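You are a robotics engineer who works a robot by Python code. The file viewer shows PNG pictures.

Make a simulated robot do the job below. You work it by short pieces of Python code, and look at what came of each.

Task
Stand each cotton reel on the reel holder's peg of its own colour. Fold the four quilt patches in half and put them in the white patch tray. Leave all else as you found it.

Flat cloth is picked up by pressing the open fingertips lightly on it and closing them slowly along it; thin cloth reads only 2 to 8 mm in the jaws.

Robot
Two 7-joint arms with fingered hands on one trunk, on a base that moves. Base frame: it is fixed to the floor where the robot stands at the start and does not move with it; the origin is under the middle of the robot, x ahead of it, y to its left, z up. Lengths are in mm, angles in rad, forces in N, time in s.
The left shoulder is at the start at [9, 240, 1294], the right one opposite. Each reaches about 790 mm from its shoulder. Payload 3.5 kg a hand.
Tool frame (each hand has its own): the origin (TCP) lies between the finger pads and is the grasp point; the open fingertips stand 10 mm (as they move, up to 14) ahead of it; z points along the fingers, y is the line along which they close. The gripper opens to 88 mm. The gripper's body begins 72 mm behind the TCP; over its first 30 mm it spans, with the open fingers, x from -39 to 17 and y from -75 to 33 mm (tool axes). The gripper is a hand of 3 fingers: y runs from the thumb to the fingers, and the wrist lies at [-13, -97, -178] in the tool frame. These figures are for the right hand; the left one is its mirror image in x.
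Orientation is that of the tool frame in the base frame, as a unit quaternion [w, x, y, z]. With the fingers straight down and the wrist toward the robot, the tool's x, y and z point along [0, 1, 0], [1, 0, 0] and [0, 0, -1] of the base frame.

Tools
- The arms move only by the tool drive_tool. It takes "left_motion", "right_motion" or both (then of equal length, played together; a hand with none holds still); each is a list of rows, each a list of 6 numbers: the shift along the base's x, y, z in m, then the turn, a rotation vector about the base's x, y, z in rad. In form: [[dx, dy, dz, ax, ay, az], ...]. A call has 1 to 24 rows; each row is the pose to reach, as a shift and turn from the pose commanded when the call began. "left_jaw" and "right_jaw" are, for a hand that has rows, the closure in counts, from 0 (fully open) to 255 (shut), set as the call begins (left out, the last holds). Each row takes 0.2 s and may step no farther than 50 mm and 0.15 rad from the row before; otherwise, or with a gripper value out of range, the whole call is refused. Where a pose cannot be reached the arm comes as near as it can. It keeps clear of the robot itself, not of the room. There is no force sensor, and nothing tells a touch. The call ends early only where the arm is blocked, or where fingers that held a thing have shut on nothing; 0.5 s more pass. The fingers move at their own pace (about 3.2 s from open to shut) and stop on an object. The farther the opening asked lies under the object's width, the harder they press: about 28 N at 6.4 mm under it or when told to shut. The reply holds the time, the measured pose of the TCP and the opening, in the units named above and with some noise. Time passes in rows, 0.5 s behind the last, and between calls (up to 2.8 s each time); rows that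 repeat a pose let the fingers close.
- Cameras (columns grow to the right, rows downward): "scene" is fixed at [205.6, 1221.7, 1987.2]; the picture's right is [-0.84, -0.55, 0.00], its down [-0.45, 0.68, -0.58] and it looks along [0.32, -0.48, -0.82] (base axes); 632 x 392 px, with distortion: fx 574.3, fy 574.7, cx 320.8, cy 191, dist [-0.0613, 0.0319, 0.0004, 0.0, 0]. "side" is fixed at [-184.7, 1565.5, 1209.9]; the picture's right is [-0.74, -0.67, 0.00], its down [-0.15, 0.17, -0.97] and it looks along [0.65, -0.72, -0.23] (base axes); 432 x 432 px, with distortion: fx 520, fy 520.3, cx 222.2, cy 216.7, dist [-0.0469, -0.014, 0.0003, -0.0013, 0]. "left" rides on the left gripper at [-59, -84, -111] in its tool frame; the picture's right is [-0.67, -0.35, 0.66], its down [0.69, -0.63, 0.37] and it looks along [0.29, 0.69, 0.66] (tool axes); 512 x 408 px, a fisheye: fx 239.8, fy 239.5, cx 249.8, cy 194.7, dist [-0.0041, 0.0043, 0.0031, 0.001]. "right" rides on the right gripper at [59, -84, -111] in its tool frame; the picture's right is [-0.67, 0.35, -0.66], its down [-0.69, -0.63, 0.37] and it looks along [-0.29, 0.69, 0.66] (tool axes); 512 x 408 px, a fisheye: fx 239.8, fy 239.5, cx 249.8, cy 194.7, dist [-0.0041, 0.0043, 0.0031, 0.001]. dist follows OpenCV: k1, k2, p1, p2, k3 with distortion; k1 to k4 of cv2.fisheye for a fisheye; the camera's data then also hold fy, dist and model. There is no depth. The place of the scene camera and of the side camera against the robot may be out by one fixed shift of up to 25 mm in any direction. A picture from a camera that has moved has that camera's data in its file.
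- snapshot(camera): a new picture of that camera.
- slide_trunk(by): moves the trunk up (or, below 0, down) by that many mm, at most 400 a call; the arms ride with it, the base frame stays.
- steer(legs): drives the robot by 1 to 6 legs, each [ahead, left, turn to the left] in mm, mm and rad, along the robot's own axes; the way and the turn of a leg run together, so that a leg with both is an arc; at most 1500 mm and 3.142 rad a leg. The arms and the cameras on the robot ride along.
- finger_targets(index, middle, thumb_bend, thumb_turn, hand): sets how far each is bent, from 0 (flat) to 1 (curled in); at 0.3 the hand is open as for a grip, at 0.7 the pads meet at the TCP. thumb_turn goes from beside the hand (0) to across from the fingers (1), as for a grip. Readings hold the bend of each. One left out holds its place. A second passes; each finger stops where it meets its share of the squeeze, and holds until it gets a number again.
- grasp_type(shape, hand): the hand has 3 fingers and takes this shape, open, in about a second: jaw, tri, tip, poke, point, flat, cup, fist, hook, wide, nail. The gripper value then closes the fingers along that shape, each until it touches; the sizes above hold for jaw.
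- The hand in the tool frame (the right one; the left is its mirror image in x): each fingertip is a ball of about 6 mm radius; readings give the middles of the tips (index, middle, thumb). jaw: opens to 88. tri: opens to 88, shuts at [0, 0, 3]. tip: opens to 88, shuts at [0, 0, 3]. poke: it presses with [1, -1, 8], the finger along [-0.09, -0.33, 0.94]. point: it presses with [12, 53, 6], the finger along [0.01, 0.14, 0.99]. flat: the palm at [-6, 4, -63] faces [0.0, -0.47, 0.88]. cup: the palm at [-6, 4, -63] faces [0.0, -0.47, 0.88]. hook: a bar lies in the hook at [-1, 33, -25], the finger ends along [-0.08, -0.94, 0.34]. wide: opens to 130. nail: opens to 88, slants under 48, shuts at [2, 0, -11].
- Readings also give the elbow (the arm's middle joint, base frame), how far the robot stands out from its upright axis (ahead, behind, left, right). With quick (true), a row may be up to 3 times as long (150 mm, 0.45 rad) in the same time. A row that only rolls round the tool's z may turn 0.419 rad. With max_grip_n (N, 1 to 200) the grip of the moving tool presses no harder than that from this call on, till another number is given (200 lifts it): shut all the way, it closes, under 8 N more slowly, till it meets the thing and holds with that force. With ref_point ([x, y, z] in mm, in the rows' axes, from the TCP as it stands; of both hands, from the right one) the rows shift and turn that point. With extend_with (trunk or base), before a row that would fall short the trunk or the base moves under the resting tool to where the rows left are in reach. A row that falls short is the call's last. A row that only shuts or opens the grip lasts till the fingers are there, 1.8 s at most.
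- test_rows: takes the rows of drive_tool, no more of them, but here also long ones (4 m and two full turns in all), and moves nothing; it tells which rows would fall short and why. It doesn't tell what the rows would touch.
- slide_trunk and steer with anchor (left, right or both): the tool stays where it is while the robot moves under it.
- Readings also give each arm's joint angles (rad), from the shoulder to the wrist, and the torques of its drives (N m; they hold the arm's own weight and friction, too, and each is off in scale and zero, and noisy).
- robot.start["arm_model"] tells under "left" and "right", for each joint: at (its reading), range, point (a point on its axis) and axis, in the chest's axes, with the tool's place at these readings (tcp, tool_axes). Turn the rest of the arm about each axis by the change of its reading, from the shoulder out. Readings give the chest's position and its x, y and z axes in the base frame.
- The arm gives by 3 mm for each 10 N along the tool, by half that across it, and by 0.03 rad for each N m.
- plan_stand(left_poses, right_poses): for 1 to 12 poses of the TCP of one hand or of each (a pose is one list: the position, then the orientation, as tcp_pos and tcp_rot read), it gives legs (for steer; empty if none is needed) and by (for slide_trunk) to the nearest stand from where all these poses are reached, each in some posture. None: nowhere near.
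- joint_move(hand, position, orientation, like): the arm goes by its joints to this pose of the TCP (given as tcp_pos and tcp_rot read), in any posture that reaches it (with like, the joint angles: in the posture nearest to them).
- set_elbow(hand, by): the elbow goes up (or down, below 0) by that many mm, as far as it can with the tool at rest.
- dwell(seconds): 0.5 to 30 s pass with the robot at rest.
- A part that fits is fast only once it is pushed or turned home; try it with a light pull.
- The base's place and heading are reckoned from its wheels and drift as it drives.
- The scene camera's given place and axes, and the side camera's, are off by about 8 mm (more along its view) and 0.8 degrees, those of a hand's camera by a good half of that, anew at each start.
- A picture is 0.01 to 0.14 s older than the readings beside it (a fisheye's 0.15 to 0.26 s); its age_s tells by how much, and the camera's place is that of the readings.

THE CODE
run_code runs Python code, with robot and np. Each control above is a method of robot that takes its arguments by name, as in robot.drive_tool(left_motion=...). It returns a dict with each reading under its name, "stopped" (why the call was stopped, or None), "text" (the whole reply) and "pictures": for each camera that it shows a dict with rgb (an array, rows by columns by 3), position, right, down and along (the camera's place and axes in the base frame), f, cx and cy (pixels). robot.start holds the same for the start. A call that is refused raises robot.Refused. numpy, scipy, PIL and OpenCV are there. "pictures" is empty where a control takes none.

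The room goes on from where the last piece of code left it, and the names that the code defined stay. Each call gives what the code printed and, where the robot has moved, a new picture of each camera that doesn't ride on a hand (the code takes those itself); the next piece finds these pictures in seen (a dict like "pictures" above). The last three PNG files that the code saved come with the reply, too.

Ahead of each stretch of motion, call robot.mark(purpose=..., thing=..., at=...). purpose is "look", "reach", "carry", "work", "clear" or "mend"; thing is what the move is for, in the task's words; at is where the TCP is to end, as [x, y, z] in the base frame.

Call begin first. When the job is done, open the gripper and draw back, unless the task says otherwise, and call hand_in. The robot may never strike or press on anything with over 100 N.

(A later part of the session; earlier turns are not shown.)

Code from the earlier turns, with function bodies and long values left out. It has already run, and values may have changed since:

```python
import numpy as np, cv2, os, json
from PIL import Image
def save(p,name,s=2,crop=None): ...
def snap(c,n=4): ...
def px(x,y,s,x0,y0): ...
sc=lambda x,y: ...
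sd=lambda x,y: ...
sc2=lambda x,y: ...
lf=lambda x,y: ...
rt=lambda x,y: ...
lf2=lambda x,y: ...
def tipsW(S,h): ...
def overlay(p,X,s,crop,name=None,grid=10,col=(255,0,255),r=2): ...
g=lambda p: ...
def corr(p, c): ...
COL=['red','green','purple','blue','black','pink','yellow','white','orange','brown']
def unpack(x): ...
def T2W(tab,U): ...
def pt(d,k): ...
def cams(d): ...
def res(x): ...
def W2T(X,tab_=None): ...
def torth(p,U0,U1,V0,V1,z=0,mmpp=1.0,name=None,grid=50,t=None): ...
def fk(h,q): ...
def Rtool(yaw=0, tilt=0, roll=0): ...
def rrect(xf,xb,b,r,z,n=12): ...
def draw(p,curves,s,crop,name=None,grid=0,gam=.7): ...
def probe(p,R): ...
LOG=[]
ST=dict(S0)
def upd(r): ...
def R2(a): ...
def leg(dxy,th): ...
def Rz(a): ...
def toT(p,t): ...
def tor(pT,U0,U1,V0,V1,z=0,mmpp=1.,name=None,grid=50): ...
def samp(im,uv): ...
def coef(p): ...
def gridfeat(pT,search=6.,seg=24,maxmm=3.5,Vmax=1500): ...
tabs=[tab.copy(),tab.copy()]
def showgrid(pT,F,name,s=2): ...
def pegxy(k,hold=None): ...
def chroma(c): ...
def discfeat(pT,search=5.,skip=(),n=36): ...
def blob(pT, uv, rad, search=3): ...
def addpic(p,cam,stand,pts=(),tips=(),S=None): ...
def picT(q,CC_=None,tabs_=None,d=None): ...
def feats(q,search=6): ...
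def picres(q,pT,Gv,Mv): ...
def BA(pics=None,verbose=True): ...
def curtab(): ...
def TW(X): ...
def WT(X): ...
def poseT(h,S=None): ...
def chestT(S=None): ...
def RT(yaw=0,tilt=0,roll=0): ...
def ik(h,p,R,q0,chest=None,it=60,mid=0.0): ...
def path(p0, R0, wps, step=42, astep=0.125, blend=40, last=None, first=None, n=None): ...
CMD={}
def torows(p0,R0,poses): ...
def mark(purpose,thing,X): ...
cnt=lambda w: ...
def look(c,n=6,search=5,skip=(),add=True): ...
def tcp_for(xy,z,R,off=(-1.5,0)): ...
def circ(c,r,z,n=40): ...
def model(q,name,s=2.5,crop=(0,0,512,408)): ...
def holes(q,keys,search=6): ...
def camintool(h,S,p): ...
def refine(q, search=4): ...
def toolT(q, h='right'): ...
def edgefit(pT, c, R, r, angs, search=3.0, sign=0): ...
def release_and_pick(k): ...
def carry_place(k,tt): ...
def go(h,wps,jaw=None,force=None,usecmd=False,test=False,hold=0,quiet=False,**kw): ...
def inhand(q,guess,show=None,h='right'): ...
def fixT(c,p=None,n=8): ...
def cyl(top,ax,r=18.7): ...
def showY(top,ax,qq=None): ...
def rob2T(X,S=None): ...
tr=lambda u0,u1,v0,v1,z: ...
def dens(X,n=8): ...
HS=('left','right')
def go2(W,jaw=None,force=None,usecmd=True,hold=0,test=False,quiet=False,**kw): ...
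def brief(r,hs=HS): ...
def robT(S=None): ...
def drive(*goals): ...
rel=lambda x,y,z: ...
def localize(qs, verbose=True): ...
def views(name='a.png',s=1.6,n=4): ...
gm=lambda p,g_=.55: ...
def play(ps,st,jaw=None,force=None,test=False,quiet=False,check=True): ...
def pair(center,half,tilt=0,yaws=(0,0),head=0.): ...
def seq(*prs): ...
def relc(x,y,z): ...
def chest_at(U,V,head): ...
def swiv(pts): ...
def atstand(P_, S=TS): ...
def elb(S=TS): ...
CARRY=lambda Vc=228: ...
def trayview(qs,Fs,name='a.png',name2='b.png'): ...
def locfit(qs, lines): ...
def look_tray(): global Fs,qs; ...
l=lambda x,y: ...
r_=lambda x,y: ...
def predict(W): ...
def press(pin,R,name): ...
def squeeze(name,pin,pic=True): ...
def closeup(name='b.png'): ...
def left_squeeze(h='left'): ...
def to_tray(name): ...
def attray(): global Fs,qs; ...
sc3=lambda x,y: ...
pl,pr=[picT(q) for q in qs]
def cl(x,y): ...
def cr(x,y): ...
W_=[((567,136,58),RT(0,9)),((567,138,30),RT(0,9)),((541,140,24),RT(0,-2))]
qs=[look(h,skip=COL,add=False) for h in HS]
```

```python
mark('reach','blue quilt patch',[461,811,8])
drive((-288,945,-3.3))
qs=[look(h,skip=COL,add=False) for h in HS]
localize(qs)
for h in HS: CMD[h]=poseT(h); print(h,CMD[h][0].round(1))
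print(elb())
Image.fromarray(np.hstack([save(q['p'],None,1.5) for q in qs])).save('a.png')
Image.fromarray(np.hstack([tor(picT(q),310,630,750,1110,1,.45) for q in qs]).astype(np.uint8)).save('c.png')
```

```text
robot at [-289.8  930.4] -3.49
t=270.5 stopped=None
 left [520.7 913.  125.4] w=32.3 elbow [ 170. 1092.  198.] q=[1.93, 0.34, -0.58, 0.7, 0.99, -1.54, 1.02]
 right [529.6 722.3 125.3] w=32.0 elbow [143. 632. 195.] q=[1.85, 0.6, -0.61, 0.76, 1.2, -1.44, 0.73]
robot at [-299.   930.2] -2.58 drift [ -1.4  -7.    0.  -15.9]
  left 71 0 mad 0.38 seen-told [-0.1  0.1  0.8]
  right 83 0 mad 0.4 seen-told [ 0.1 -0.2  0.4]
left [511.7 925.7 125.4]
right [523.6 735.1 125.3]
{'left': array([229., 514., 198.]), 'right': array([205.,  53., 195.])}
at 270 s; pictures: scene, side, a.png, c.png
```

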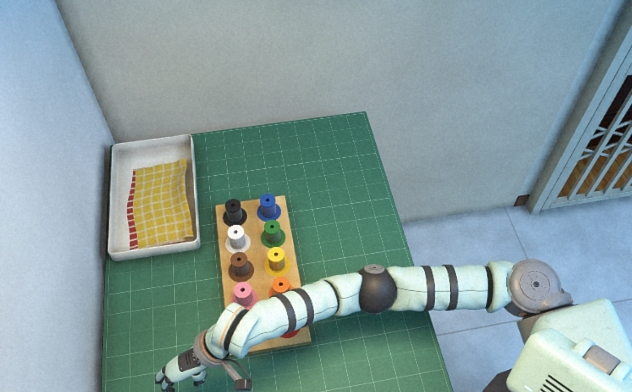

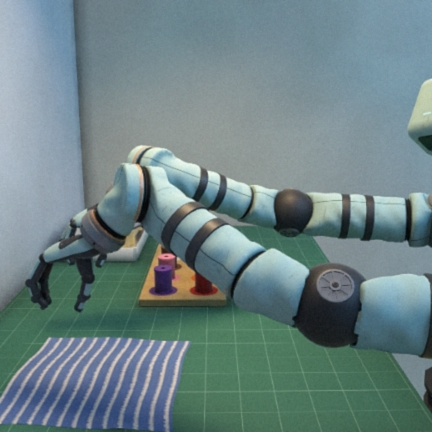

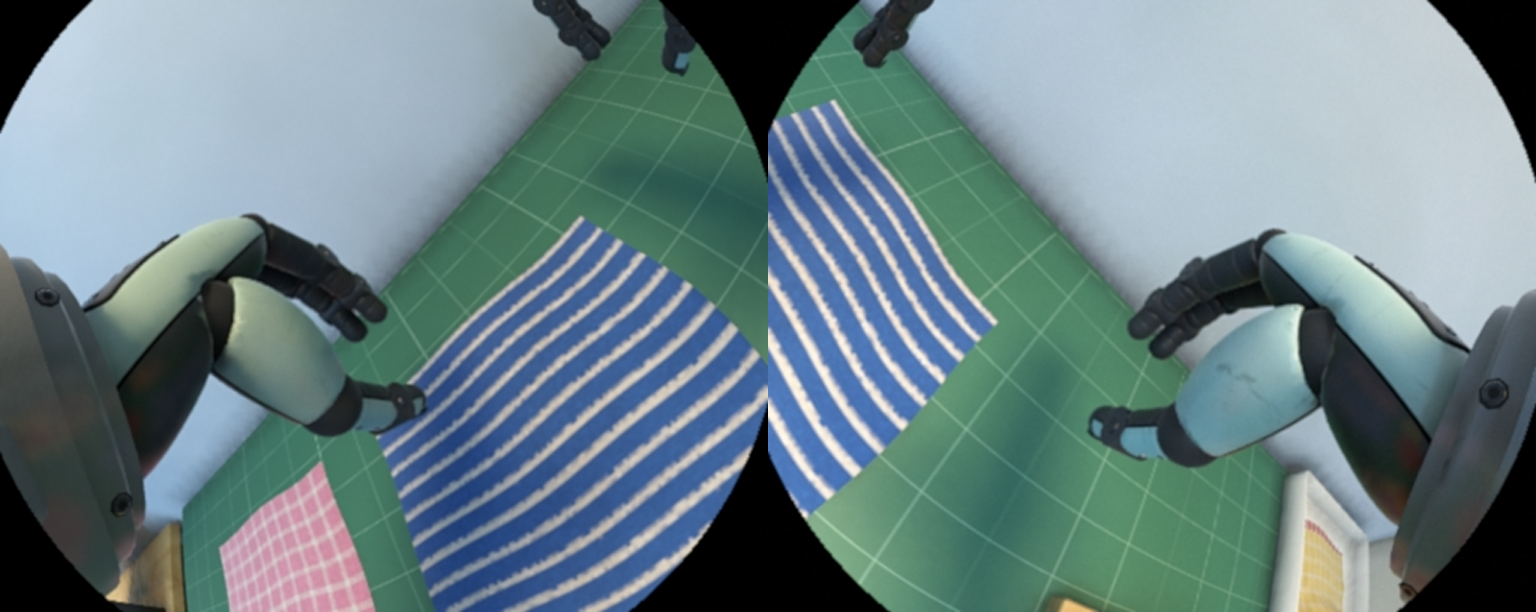

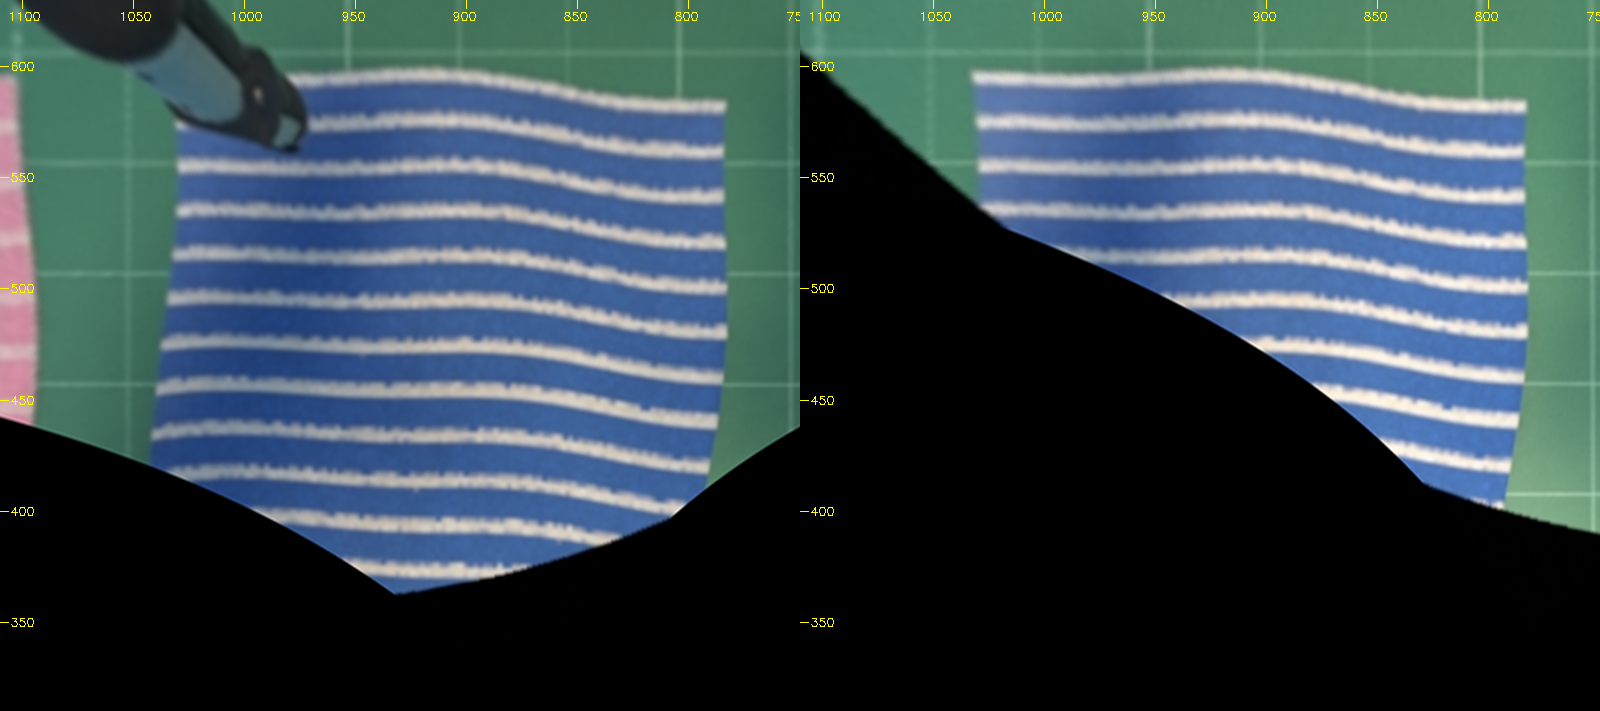

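```python
print(len(LOG), type(LOG[-1]))
for S in LOG:
    try:
        t=S['time']
        if 170<t<245:
            print(round(t,1),[(round(S[h+'_tcp_pos'][2]-780.2,1),S[h+'_gripper_width'],np.array(S[h+'_fingertips'])[:,1:].round(1).tolist(),(tipsW(S,h)[:,2]-780.2).round(1).tolist()) for h in HS])
    except Exception as e: print(e); break
print(tabs[-1])
```

```text
103 <class 'dict'>
173.2 [(28.1, 80.9, [[49.5, 2.4], [50.3, 2.3], [-49.9, 1.1]], [25.6, 25.7, 27.1]), (30.6, 4.1, [[-4.7, -0.4], [14.7, 3.2], [8.9, -2.3]], [31.0, 27.4, 32.9])]
176.3 [(8.9, 80.6, [[49.5, 2.4], [50.3, 2.3], [-49.9, 1.1]], [6.7, 6.8, 7.6]), (31.2, 4.1, [[-4.7, -0.4], [14.7, 3.2], [8.9, -2.3]], [31.6, 28.0, 33.5])]
180.2 [(9.7, 28.6, [[19.8, 2.8], [13.7, 3.4], [-21.5, 2.1]], [7.0, 6.3, 7.5]), (30.9, 4.1, [[-4.7, -0.4], [14.7, 3.2], [8.9, -2.3]], [31.3, 27.7, 33.2])]
181.2 [(9.2, 13.3, [[9.1, 3.0], [4.8, 2.3], [-10.4, 0.5]], [6.2, 6.9, 8.7]), (31.2, 4.1, [[-4.7, -0.4], [14.7, 3.2], [8.9, -2.3]], [31.6, 28.0, 33.5])]
182.3 [(9.7, 5.8, [[5.2, 2.9], [3.6, 2.8], [-9.6, 1.3]], [6.8, 6.9, 8.4]), (31.2, 4.1, [[-4.7, -0.4], [14.7, 3.2], [8.9, -2.3]], [31.6, 28.0, 33.5])]
185.2 [(149.9, 0.0, [[2.6, 3.6], [-1.4, 3.5], [-11.0, 2.4]], [146.3, 146.4, 147.5]), (149.4, 4.1, [[-4.7, -0.4], [14.7, 3.2], [8.9, -2.3]], [149.8, 146.2, 151.7])]
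188.3 [(224.7, 0.0, [[2.6, 3.6], [-1.4, 3.5], [-11.0, 2.4]], [222.9, 221.0, 217.1]), (224.7, 4.1, [[-4.7, -0.4], [14.7, 3.2], [8.9, -2.3]], [222.7, 229.3, 231.1])]
192.0 [(227.3, 0.0, [[2.6, 3.6], [-1.4, 3.5], [-11.0, 2.4]], [225.5, 223.6, 219.7]), (226.1, 4.1, [[-4.7, -0.4], [14.7, 3.2], [8.9, -2.3]], [224.1, 230.7, 232.5])]
196.2 [(223.3, 0.0, [[2.6, 3.6], [-1.4, 3.5], [-11.3, 1.9]], [222.2, 219.7, 214.6]), (224.6, 4.1, [[-4.7, -0.4], [14.7, 3.2], [8.9, -2.3]], [221.9, 231.6, 232.1])]
200.3 [(222.9, 0.0, [[2.6, 3.6], [-1.4, 3.5], [-11.3, 1.9]], [221.8, 219.3, 214.2]), (223.3, 4.1, [[-4.7, -0.4], [14.7, 3.2], [8.9, -2.3]], [220.6, 230.3, 230.8])]
204.2 [(101.8, 0.0, [[2.6, 3.6], [-1.4, 3.5], [-11.3, 1.9]], [100.1, 98.1, 94.2]), (102.4, 4.1, [[-4.7, -0.4], [14.7, 3.2], [8.9, -2.3]], [100.2, 107.5, 109.1])]
207.5 [(22.2, 0.0, [[2.6, 3.6], [-1.4, 3.5], [-11.3, 1.9]], [18.5, 18.8, 20.9]), (22.5, 4.1, [[-4.7, -0.4], [14.7, 3.2], [8.9, -2.3]], [23.1, 18.6, 24.4])]
208.9 [(22.4, 34.7, [[22.7, 2.8], [22.9, 3.0], [-24.0, 1.5]], [18.4, 18.2, 22.2]), (22.6, 34.7, [[24.3, 4.0], [23.0, 2.4], [-24.0, 3.1]], [17.4, 19.1, 20.7])]
211.2 [(125.4, 34.7, [[22.7, 2.8], [22.9, 3.0], [-24.0, 1.5]], [125.8, 125.6, 120.6]), (125.2, 34.7, [[23.2, 2.2], [23.0, 2.4], [-24.0, 3.1]], [126.2, 126.1, 118.8])]
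215.8 [(125.0, 34.7, [[22.7, 2.8], [22.9, 3.0], [-24.0, 1.5]], [125.4, 125.2, 120.2]), (124.8, 34.7, [[23.2, 2.2], [23.0, 2.4], [-24.0, 3.1]], [125.8, 125.6, 118.4])]
218.9 [(96.0, 71.7, [[41.1, 3.9], [41.7, 3.7], [-42.7, 2.2]], [92.1, 92.3, 93.8]), (95.6, 72.4, [[42.3, 2.6], [42.0, 2.7], [-42.8, 3.4]], [93.1, 93.1, 92.0])]
219.8 [(96.0, 71.7, [[41.1, 3.9], [41.7, 3.7], [-42.7, 2.2]], [92.2, 92.4, 93.7]), (95.5, 72.4, [[42.3, 2.6], [42.0, 2.7], [-42.8, 3.4]], [93.0, 93.0, 91.9])]
220.7 [(95.8, 71.7, [[41.1, 3.9], [41.7, 3.7], [-42.7, 2.2]], [91.9, 92.1, 93.6]), (95.5, 72.4, [[42.3, 2.6], [42.0, 2.7], [-42.8, 3.4]], [93.1, 93.0, 91.9])]
222.8 [(9.4, 71.7, [[41.1, 3.9], [41.7, 3.7], [-42.7, 2.2]], [5.8, 6.0, 6.9]), (9.5, 72.1, [[42.3, 2.6], [42.0, 2.7], [-42.3, 3.1]], [7.0, 6.8, 6.3])]
227.1 [(9.3, 11.6, [[13.3, 3.2], [3.7, 2.7], [-12.6, 1.0]], [6.2, 6.6, 8.2]), (9.8, 31.6, [[12.7, 2.9], [33.8, 3.2], [-11.6, 1.3]], [7.0, 6.7, 8.5])]
228.1 [(8.9, 4.1, [[3.2, 2.3], [-0.3, 2.1], [-6.1, 0.9]], [6.6, 6.8, 8.0]), (9.3, 27.5, [[9.6, 0.6], [29.8, 2.7], [-9.5, -0.5]], [8.8, 6.7, 9.8])]
229.0 [(10.4, 0.0, [[3.4, 4.3], [0.5, 3.7], [-5.5, 3.4]], [6.1, 6.7, 7.0]), (9.7, 26.5, [[9.6, 0.6], [28.1, 3.4], [-8.0, -0.4]], [9.1, 6.3, 10.1])]
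229.9 [(10.4, 0.0, [[1.7, 3.5], [-2.7, 3.1], [-4.8, 3.2]], [6.9, 7.3, 7.2]), (9.7, 25.2, [[9.6, 0.6], [26.1, 2.6], [-8.0, -0.4]], [9.2, 7.2, 10.1])]
236.2 [(41.1, 67.0, [[38.6, 4.4], [39.4, 3.0], [-39.7, 3.3]], [36.7, 38.1, 37.8]), (59.5, 11.2, [[6.0, 1.2], [16.3, 1.7], [-5.1, 1.2]], [58.3, 57.8, 58.3])]
237.6 [(9.4, 67.0, [[38.6, 4.4], [39.4, 3.0], [-39.7, 3.3]], [5.5, 6.8, 5.6]), (59.8, 11.2, [[6.0, 1.2], [16.3, 1.7], [-5.1, 1.2]], [58.6, 58.1, 58.6])]
240.3 [(9.9, 39.4, [[15.2, 2.3], [20.6, 3.2], [-33.3, 3.5]], [7.8, 6.9, 6.0]), (60.0, 11.2, [[6.0, 1.2], [16.3, 1.7], [-5.1, 1.2]], [58.8, 58.3, 58.8])]
241.1 [(10.0, 26.9, [[10.4, 1.9], [15.9, 2.9], [-25.4, 1.6]], [8.3, 7.2, 8.1]), (60.0, 11.2, [[6.0, 1.2], [16.3, 1.7], [-5.1, 1.2]], [58.8, 58.3, 58.8])]
241.8 [(9.4, 17.3, [[4.0, 0.4], [10.4, 1.9], [-17.4, 2.4]], [9.1, 7.6, 6.8]), (59.7, 11.2, [[6.0, 1.2], [16.3, 1.7], [-5.1, 1.2]], [58.5, 58.0, 58.5])]
242.5 [(8.9, 10.5, [[1.3, 1.5], [5.7, 1.2], [-12.3, 1.0]], [7.5, 7.7, 7.7]), (59.7, 11.2, [[6.0, 1.2], [16.3, 1.7], [-5.1, 1.2]], [58.5, 58.0, 58.5])]
[698.8 122.1 780.2   0.7]
at 270 s; pictures: none, as the robot has not moved
```

```python
pin={'left':np.array([472.,1009,7.3]),'right':np.array([460.,812,7.3])}
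yaw=-3.5
W={h:[(pin[h]+[8,-12,70],RT(yaw,2)),(pin[h]+[0,0,35],RT(yaw,.7)),(pin[h],RT(yaw,.7))] for h in HS}
predict(W); go2(W,test=True);
```

```text
left elbow [ 153. 1189.   95.] err 0.0 margin 0.93
right elbow [136. 640. 115.] err 0.0 margin 0.92
7 every row is in reach
left fingertips at the last pose, as now bent (base frame): [[443.0, 1212.0, 784.0], [435.0, 1223.0, 785.0], [402.0, 1188.0, 784.0]]
right fingertips at the last pose, as now bent (base frame): [[553.0, 1060.0, 784.0], [561.0, 1048.0, 785.0], [518.0, 1028.0, 784.0]]
at 270 s; pictures: scene, side
```

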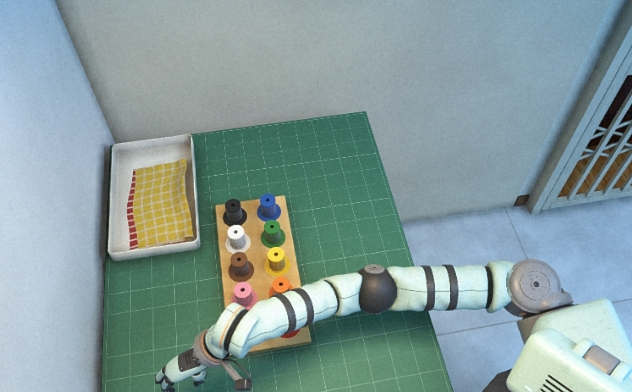

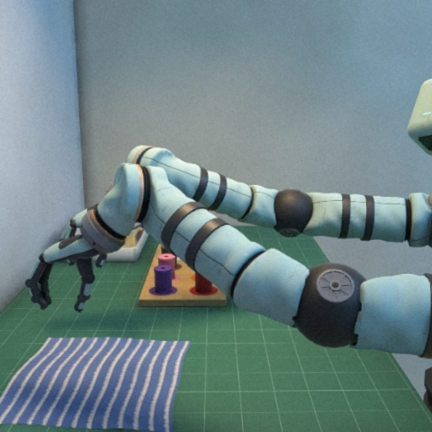

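```python
mark('reach','blue quilt patch',pin['right'])
W={h:[(pin[h]+[8,-12,72],RT(yaw,2)),(pin[h]+[0,0,36],RT(yaw,.7))] for h in HS}
go2(W,jaw=cnt(72),step=26,first=10,last=8)
qs=[look(h,skip=COL,add=False) for h in HS]
localize(qs)
for h in HS: CMD[h]=poseT(h); print(h,CMD[h][0].round(1),ST[h+'_fingertips'],WT(tipsW(ST,h)).round(1).tolist())
Image.fromarray(np.hstack([save(q['p'],None,1.5) for q in qs])).save('a.png')
Image.fromarray(np.hstack([tor(picT(q),310,630,750,1110,1,.45) for q in qs]).astype(np.uint8)).save('c.png')
```

```text
t=273.2 stopped=None
 left [ 472.  1009.5   43.2] err [ 0.   0.5 -0.1] 0.003 w=72.1 elbow [ 154. 1185.  114.] q=[1.59, 0.52, -0.5, 1.15, 1.12, -1.78, 1.14]
 right [459.9 812.9  43.6] err [-0.1  0.9  0.3] 0.006 w=74.5 elbow [134. 644. 135.] q=[1.68, 0.53, -0.68, 1.12, 1.18, -1.74, 1.27]
robot at [-298.7  929.2] -2.63 drift [ -1.9  -5.8   0.  -15.1]
  left 35 0 mad 0.49 seen-told [-0.1 -0.3  0.6]
  right 43 0 mad 0.48 seen-told [ 0.   0.4 -0.4]
left [ 472.4 1007.9   43.2] [[-5.0, 40.8, 3.3], [8.0, 41.8, 3.6], [0.0, -43.4, 2.7]] [[512.8, 1000.4, 40.4], [514.7, 1013.3, 40.1], [429.1, 1010.6, 39.9]]
right [460.1 811.3  43.6] [[4.7, 42.0, 3.9], [-9.7, 42.4, 3.9], [0.0, -42.4, 3.0]] [[502.4, 813.5, 40.4], [501.9, 799.1, 40.4], [417.8, 813.9, 39.9]]
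at 273 s; pictures: scene, side, a.png, c.png
```

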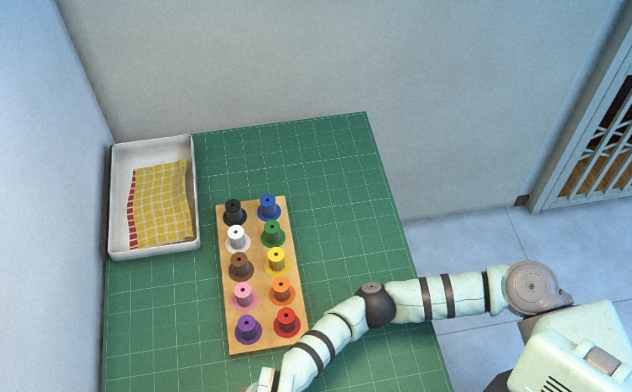

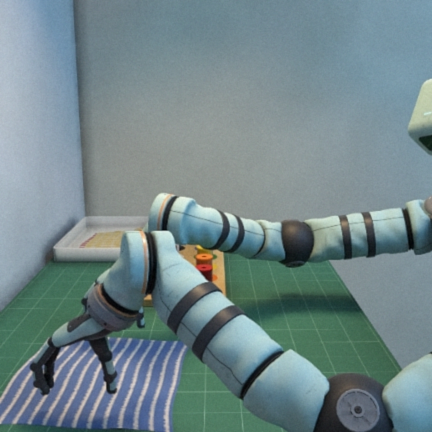

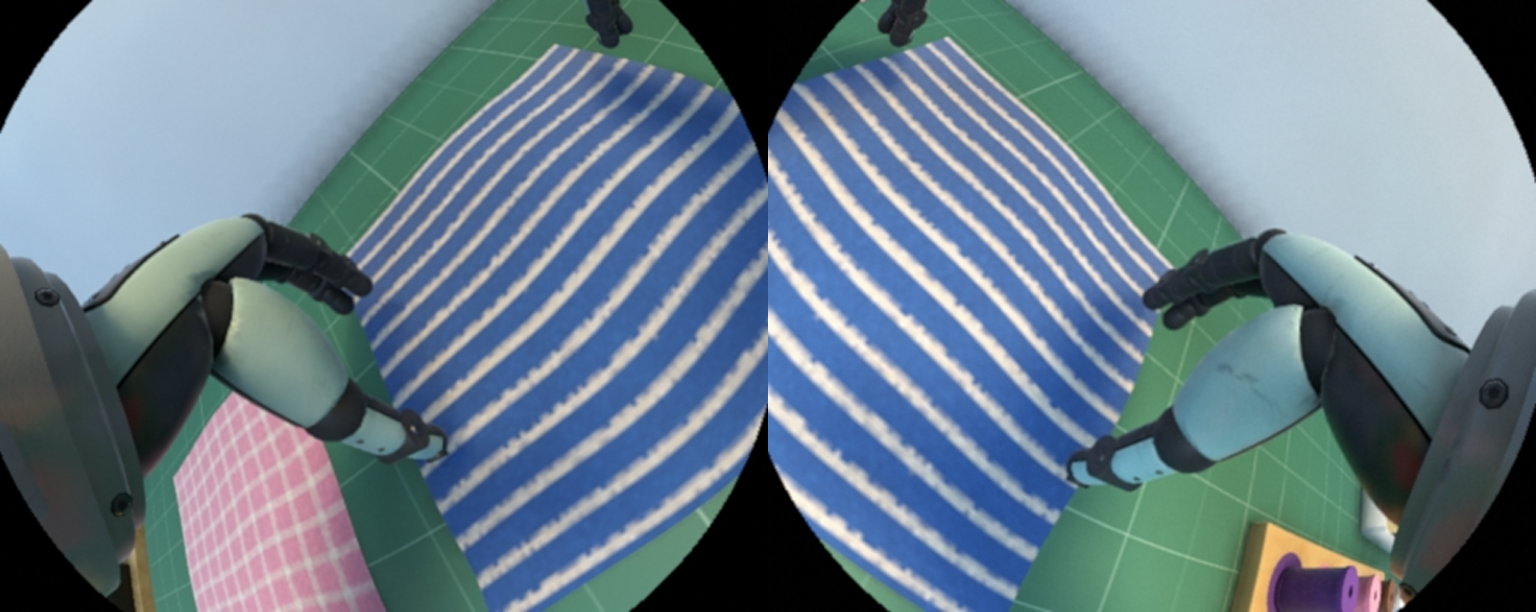

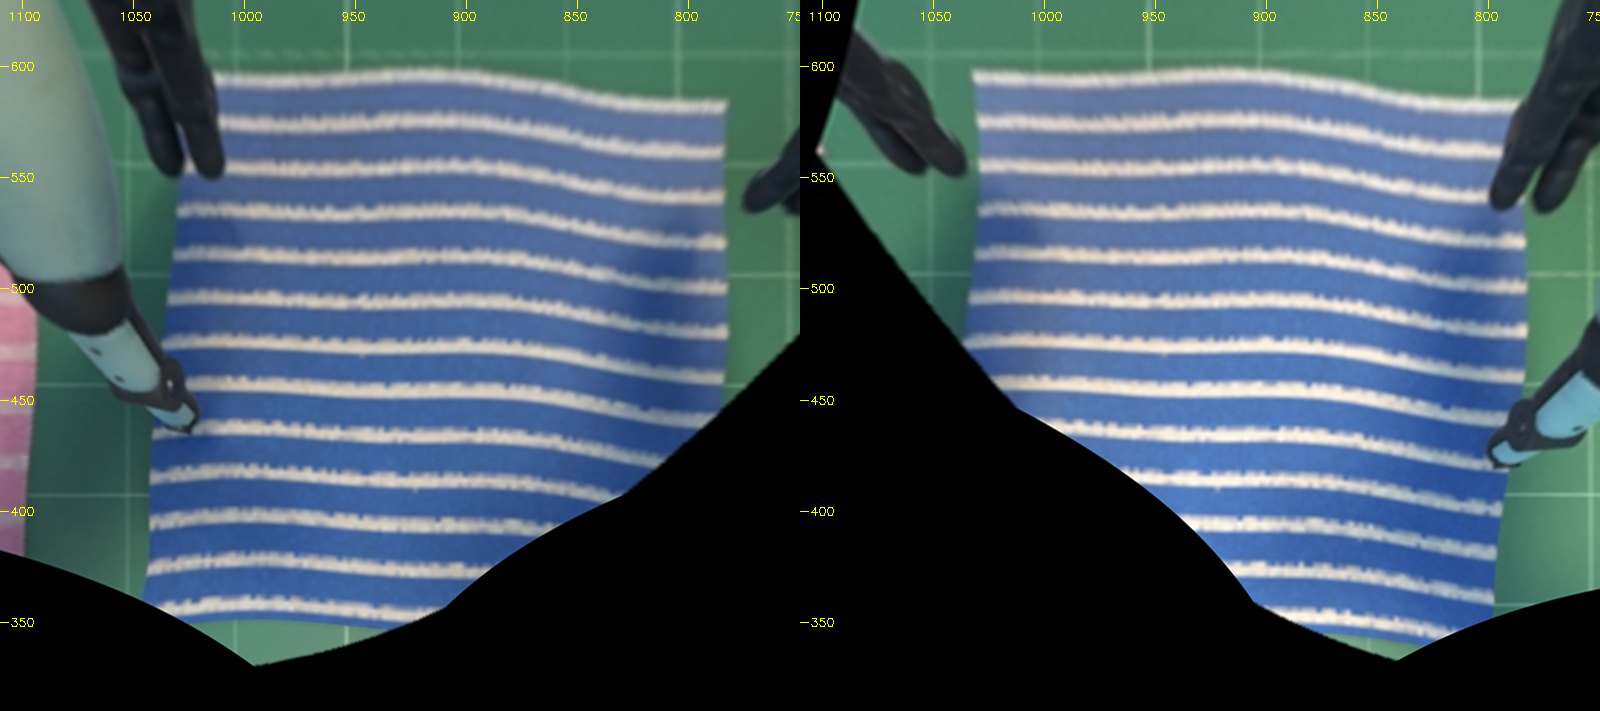

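```python
pin={'left':np.array([469.,1009,6.9]),'right':np.array([457.5,812.5,7.4])}
RR={'left':RT(yaw,1.1),'right':RT(yaw,.7)}
mark('reach','blue quilt patch',pin['right'])
go2({h:[(pin[h],RR[h])] for h in HS},last=2.5,step=20,first=10)
for h in HS: print('  tips z',WT(tipsW(ST,h))[:,2].round(1),ST[h+'_joint torques'][:4],ST[h+'_fingertips'])
views('a.png',1.5,2);
```

```text
t=274.8 stopped=None
 left [ 468.4 1009.6    9.7] err [-0.6  0.6  2.8] 0.007 w=72.1 elbow [ 147. 1189.   94.] q=[1.52, 0.52, -0.52, 1.17, 1.07, -1.72, 1.13]
 right [456.7 812.5   9.8] err [-0.8 -0.   2.4] 0.005 w=74.1 elbow [130. 641. 116.] q=[1.62, 0.52, -0.7, 1.13, 1.13, -1.68, 1.26]
  tips z [6.9 7.1 5.8] [13.22, 3.57, 2.47, 1.73] [[-5.0, 40.8, 3.3], [9.3, 43.1, 3.1], [0.3, -42.0, 3.3]]
  tips z [4.7 7.5 6.5] [13.76, 3.46, 3.54, 1.73] [[5.1, 39.8, 5.4], [-9.3, 40.9, 2.6], [0.1, -39.6, 3.0]]
at 275 s; pictures: scene, side, a.png
```

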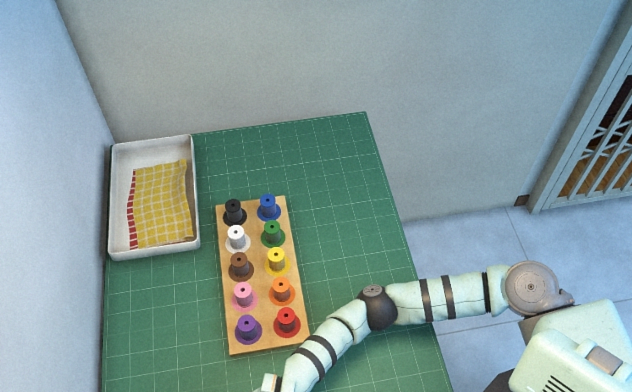

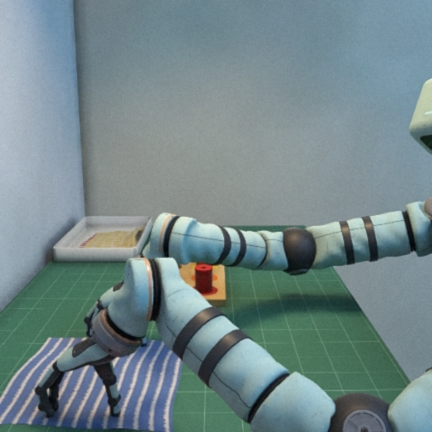

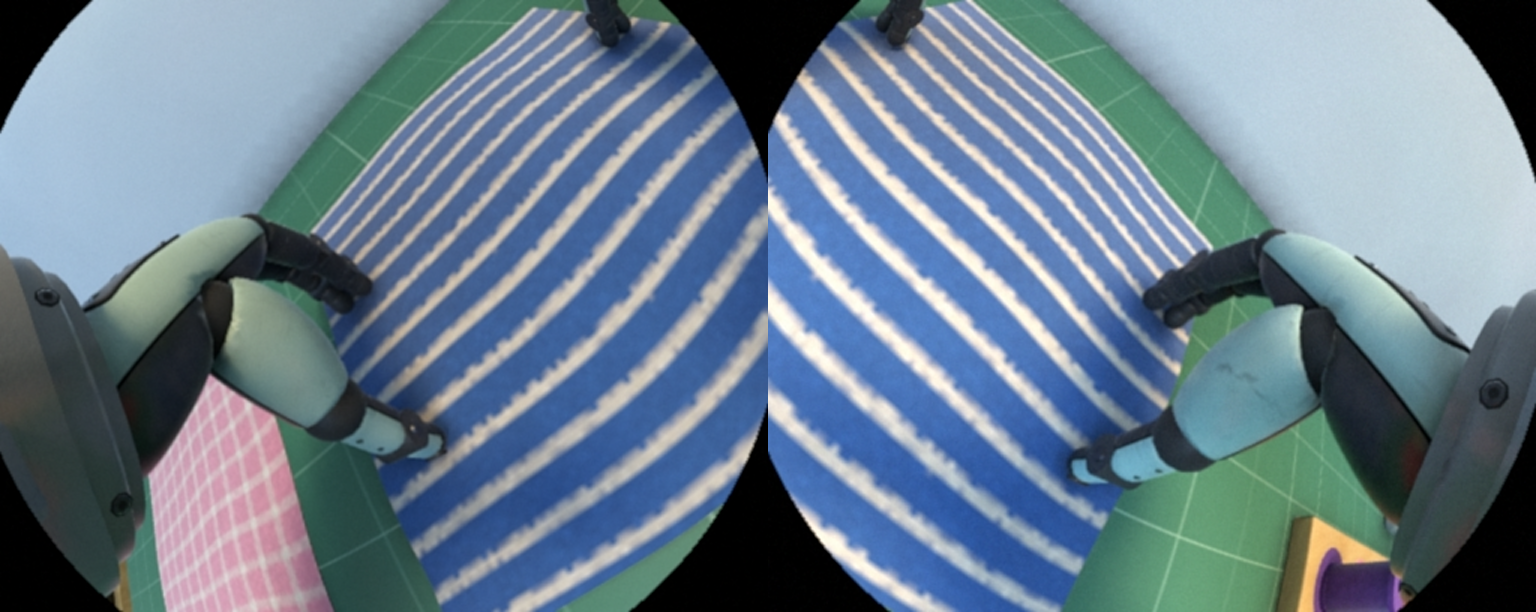

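```python
mark('work','blue quilt patch',pin['right'])
r=go2(None,jaw=255,force=7,hold=1)
for h in HS: print('  tips z',WT(tipsW(ST,h))[:,2].round(1),ST[h+'_fingertips'])
views('a.png',1.5,3);
```

```text
t=277.3 stopped=stopped in row 1 (right hand): the held thing left the tool; the commanded pose is now the measured one
 left [ 469.5 1009.7   11.1] err [0. 0. 0.] 0.000 w=32.3 elbow [ 148. 1190.   95.] q=[1.53, 0.52, -0.52, 1.18, 1.07, -1.72, 1.14]
 right [457.6 813.1  10.1] err [0. 0. 0.] 0.000 w=32.3 elbow [131. 642. 117.] q=[1.62, 0.52, -0.7, 1.13, 1.13, -1.69, 1.26]
  !! stopped in row 1 (right hand): the held thing left the tool; the commanded pose is now the measured one
  tips z [6.3 8.1 8.1] [[-4.9, 9.4, 4.9], [9.0, 18.9, 3.3], [-0.3, -34.4, 2.4]]
  tips z [7.5 7.  7.3] [[5.4, 18.2, 2.7], [-9.5, 18.7, 3.2], [0.2, -26.9, 2.6]]
at 278 s; pictures: scene, side, a.png
```

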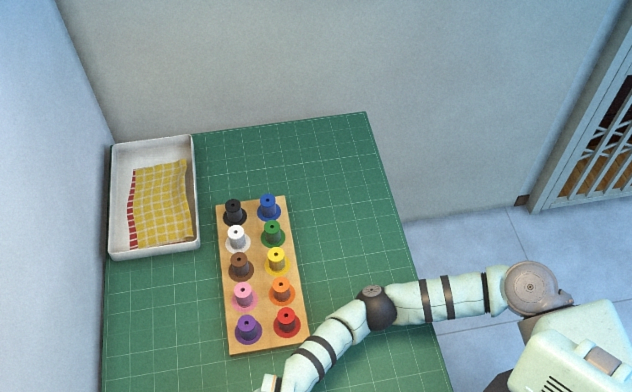

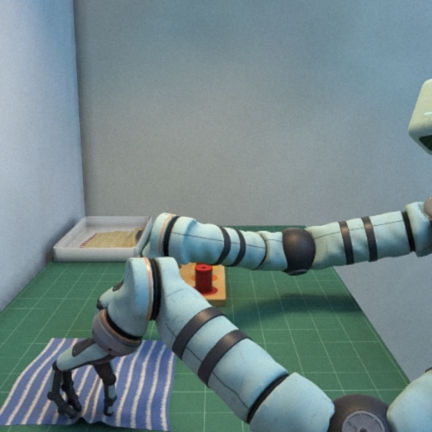

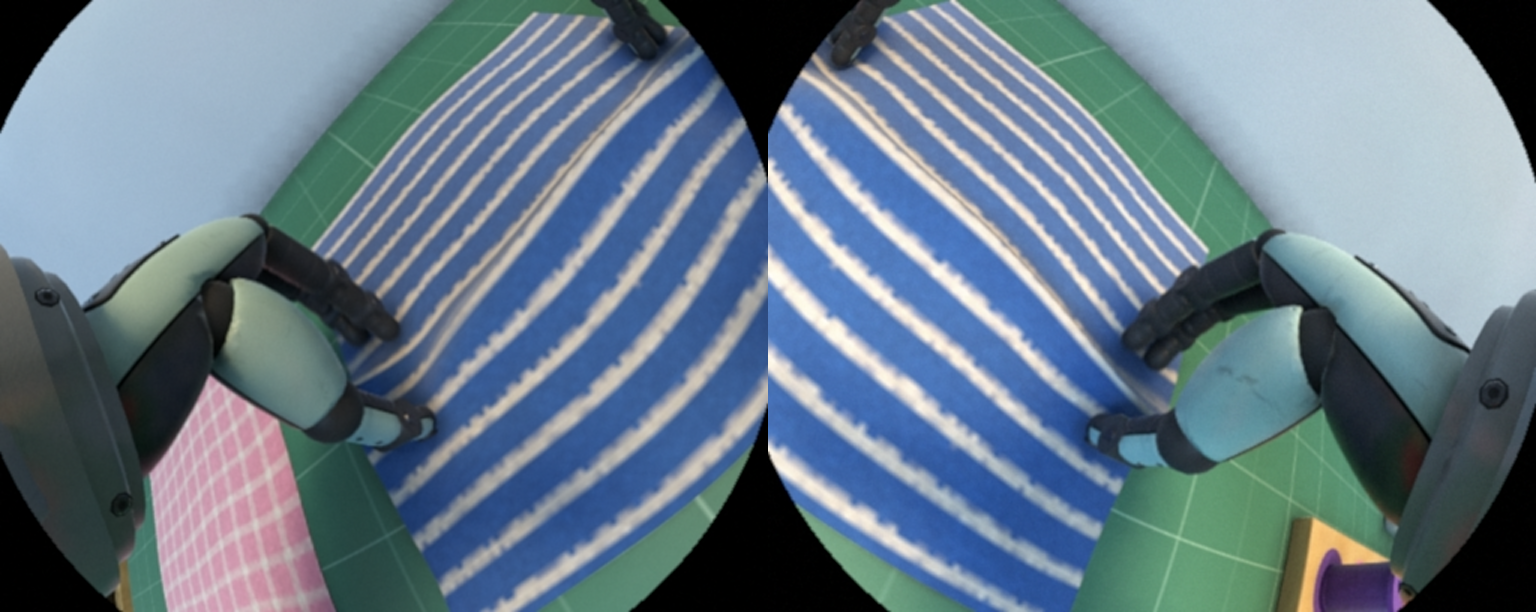

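```python
P2={h:(np.r_[CMD[h][0][:2],pin[h][2]+.5],RR[h]) for h in HS}
r=play({h:[P2[h]]*3 for h in HS},{h:CMD[h] for h in HS},jaw=255,force=7,check=False)
for h in HS: print('  tips z',WT(tipsW(ST,h))[:,2].round(1),ST[h+'_fingertips'])
views('a.png',1.5,3);
```

```text
t=280.2 stopped=None
 left [ 467.1 1009.5   10.1] err [-2.4 -0.2  2.7] 0.007 w=0.0 elbow [ 147. 1189.   94.] q=[1.52, 0.52, -0.52, 1.17, 1.07, -1.72, 1.13]
 right [455.6 813.4  10.3] err [-1.9  0.3  2.4] 0.005 w=0.0 elbow [130. 643. 116.] q=[1.62, 0.51, -0.7, 1.12, 1.13, -1.68, 1.26]
  tips z [8.4 6.9 7.5] [[-3.9, -0.3, 1.7], [7.7, -4.1, 3.1], [-0.1, -13.8, 2.4]]
  tips z [9.1 7.2 6. ] [[4.2, -4.3, 1.1], [-10.3, -2.5, 3.1], [0.6, -15.1, 4.1]]
at 280 s; pictures: scene, side, a.png
```

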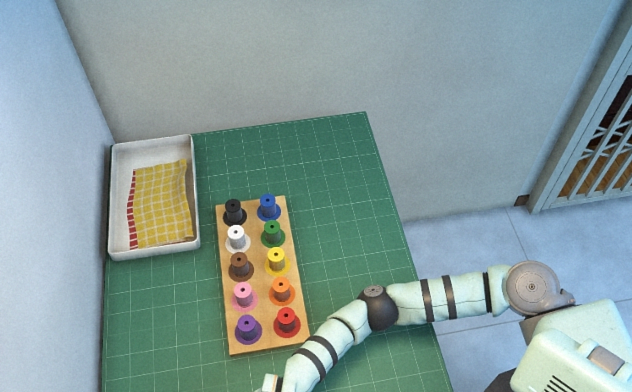

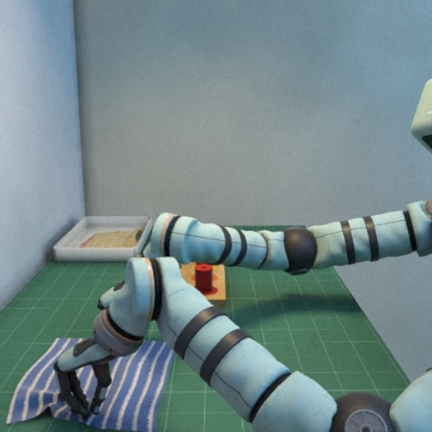

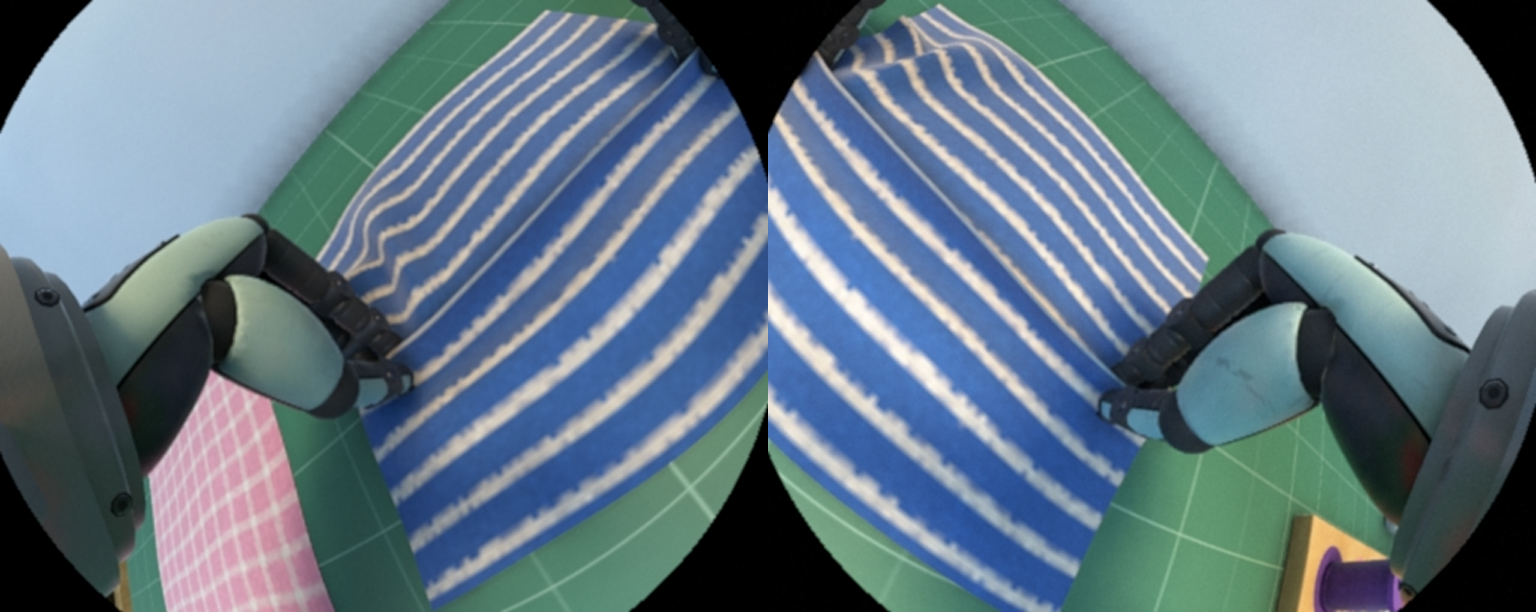

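```python
L=snap('left',5); Rr=snap('right',5)
Image.fromarray(np.hstack([save(gm(L,.6),None,6,(200,170,330,310)),save(gm(Rr,.6),None,6,(170,170,300,310))])).save('a.png')
Image.fromarray(np.hstack([save(gm(L,.6),None,8,(400,0,500,80)),save(gm(Rr,.6),None,8,(10,0,110,80))])).save('b.png')
Fs={c:fixT(c,n=6) for c in ['side']}
save(gm(Fs['side'],.7),'c.png',7,(0,325,190,432));
```

```text
at 280 s; pictures: a.png, b.png, c.png
```

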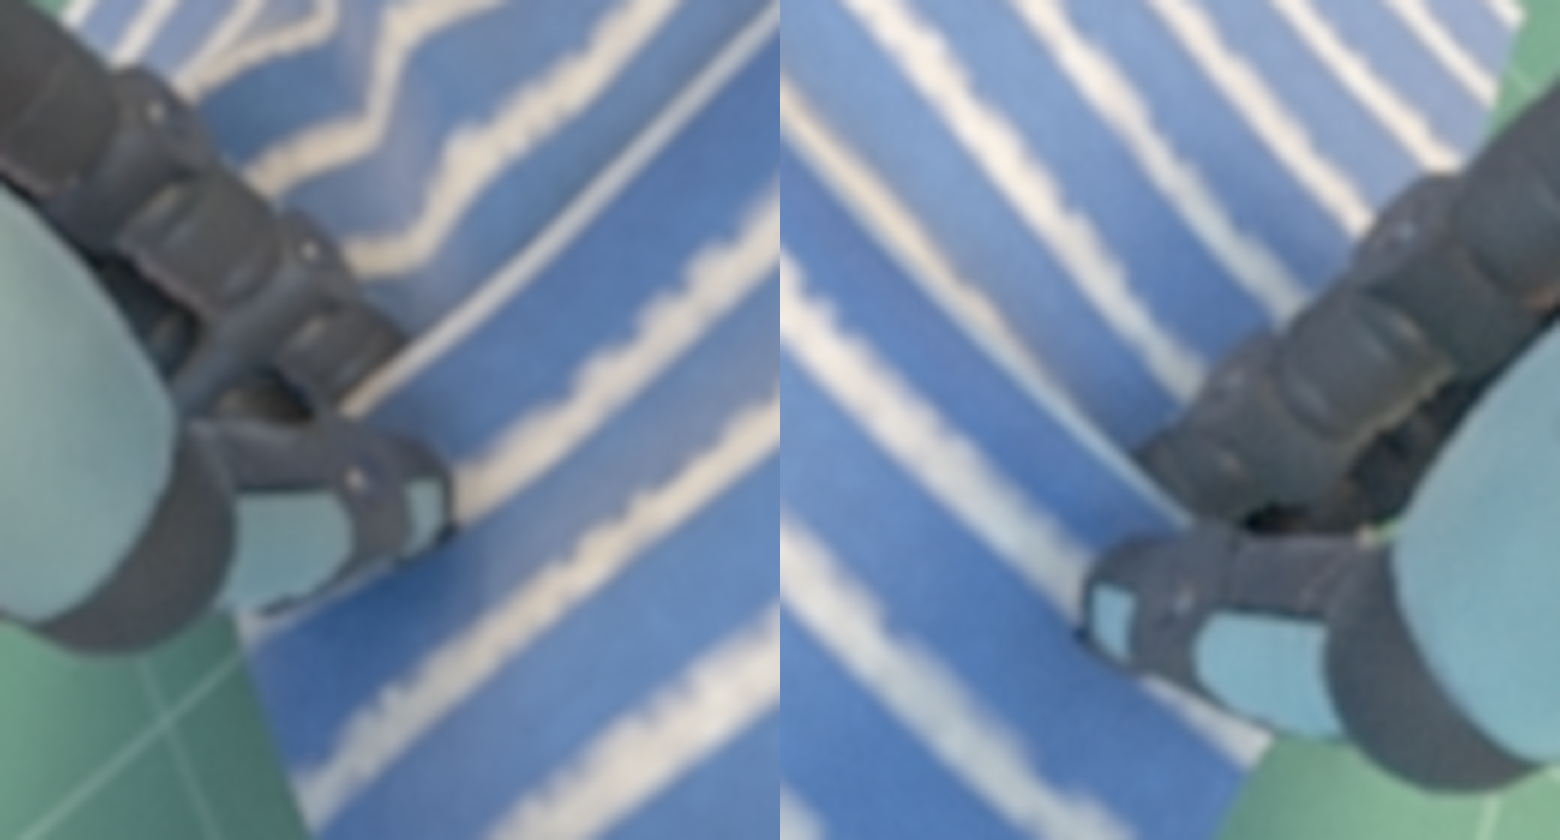

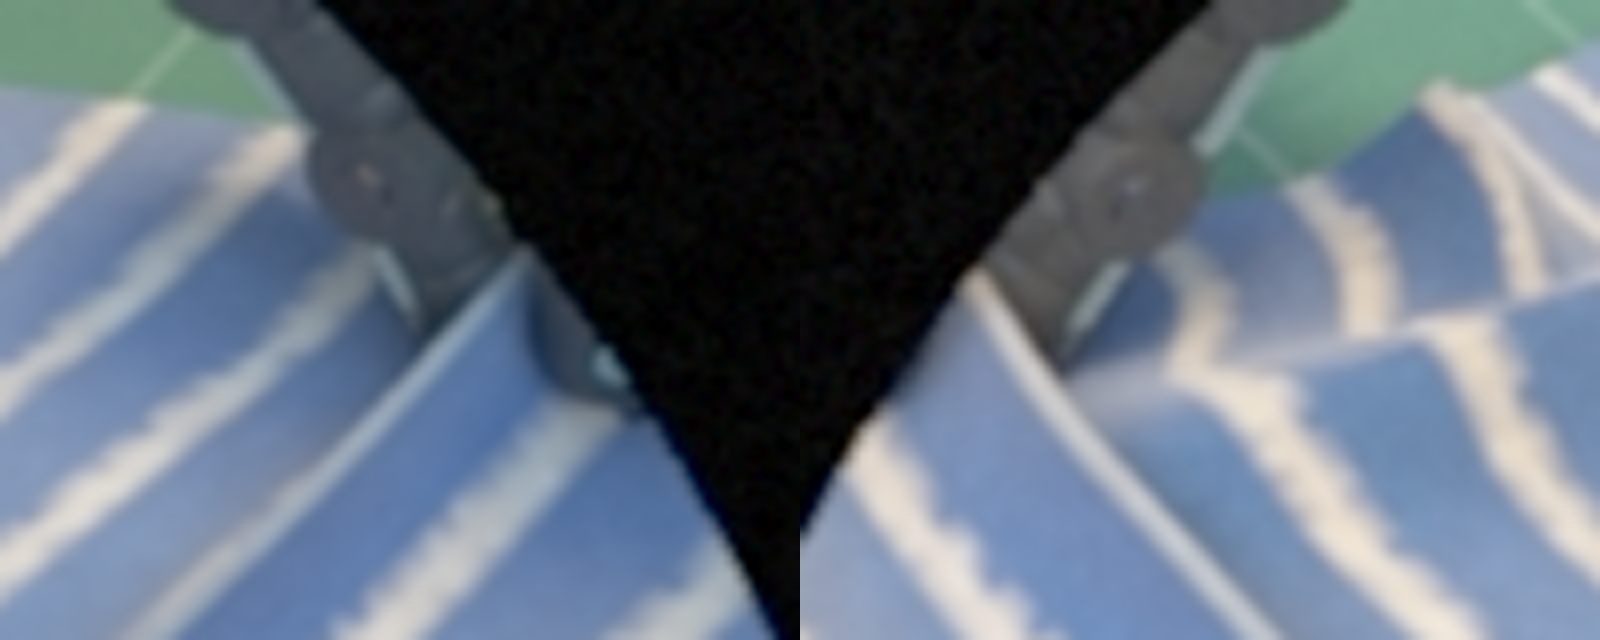

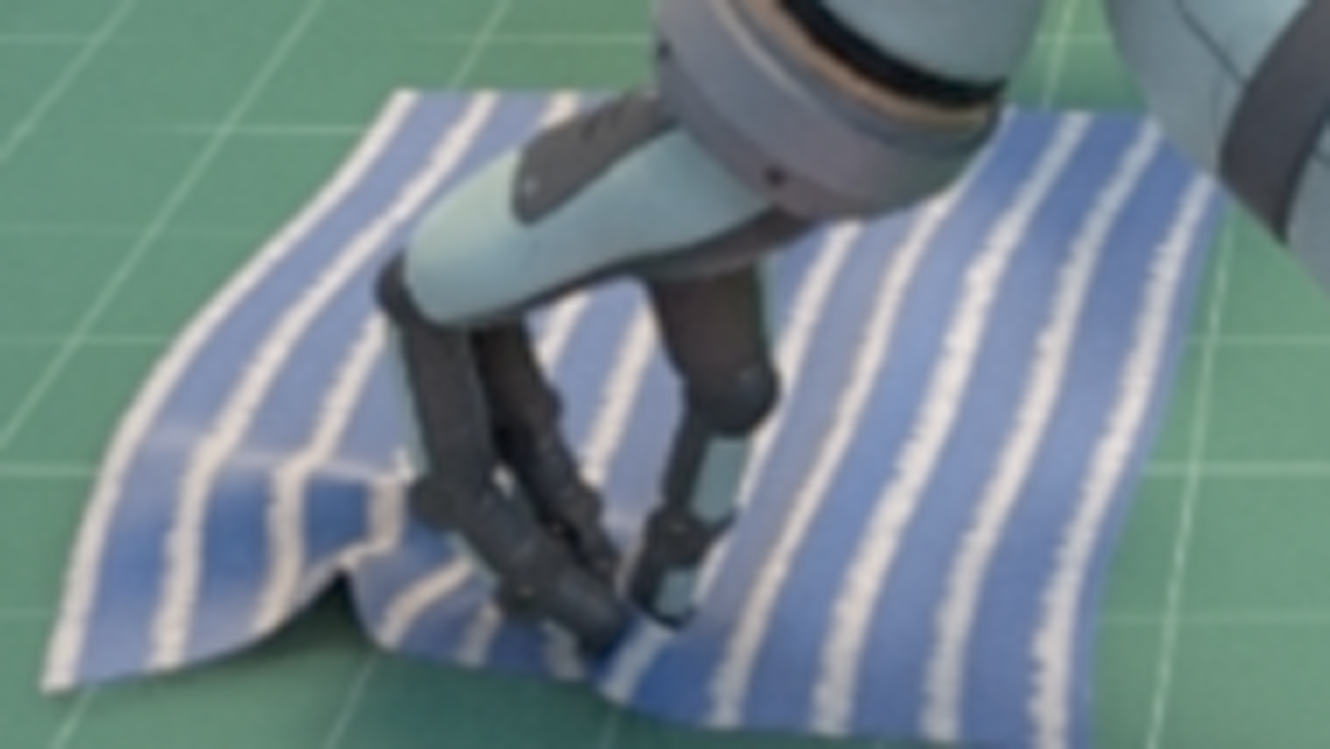

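```python
ctr=(poseT('left')[0]+poseT('right')[0])/2; hd=np.radians(yaw); print(ctr)
mark('work','blue quilt patch',[ctr[0]-6,ctr[1]-95,150])
go2(seq(pair((ctr[0],ctr[1],20),97.5,1,(0,0),hd),pair((ctr[0],ctr[1],70),96,2,(0,0),hd)),step=14,first=2,last=10,blend=8)
for h in HS: print(ST[h+'_fingertips'])
views('a.png',1.5,3);
Fs={c:fixT(c,n=4) for c in ['side']}
save(gm(Fs['side'],.7),'c.png',5,(0,260,220,432));
```

```text
[461.3 911.5  10.2]
t=282.4 stopped=None
 left [ 467.  1007.6   68.9] err [-0.3  0.3 -1.1] 0.005 w=0.0 elbow [ 156. 1184.  122.] q=[1.62, 0.53, -0.47, 1.19, 1.14, -1.86, 1.18]
 right [454.9 815.6  69.7] err [-0.6 -0.  -0.3] 0.008 w=0.0 elbow [135. 645. 144.] q=[1.7, 0.53, -0.65, 1.15, 1.21, -1.82, 1.3]
[[-3.9, -0.3, 1.7], [7.7, -2.5, 2.7], [0.8, -11.9, 3.3]]
[[4.2, -4.3, 1.1], [-10.3, -2.5, 3.1], [0.6, -15.1, 4.1]]
at 282 s; pictures: scene, side, a.png, c.png
```

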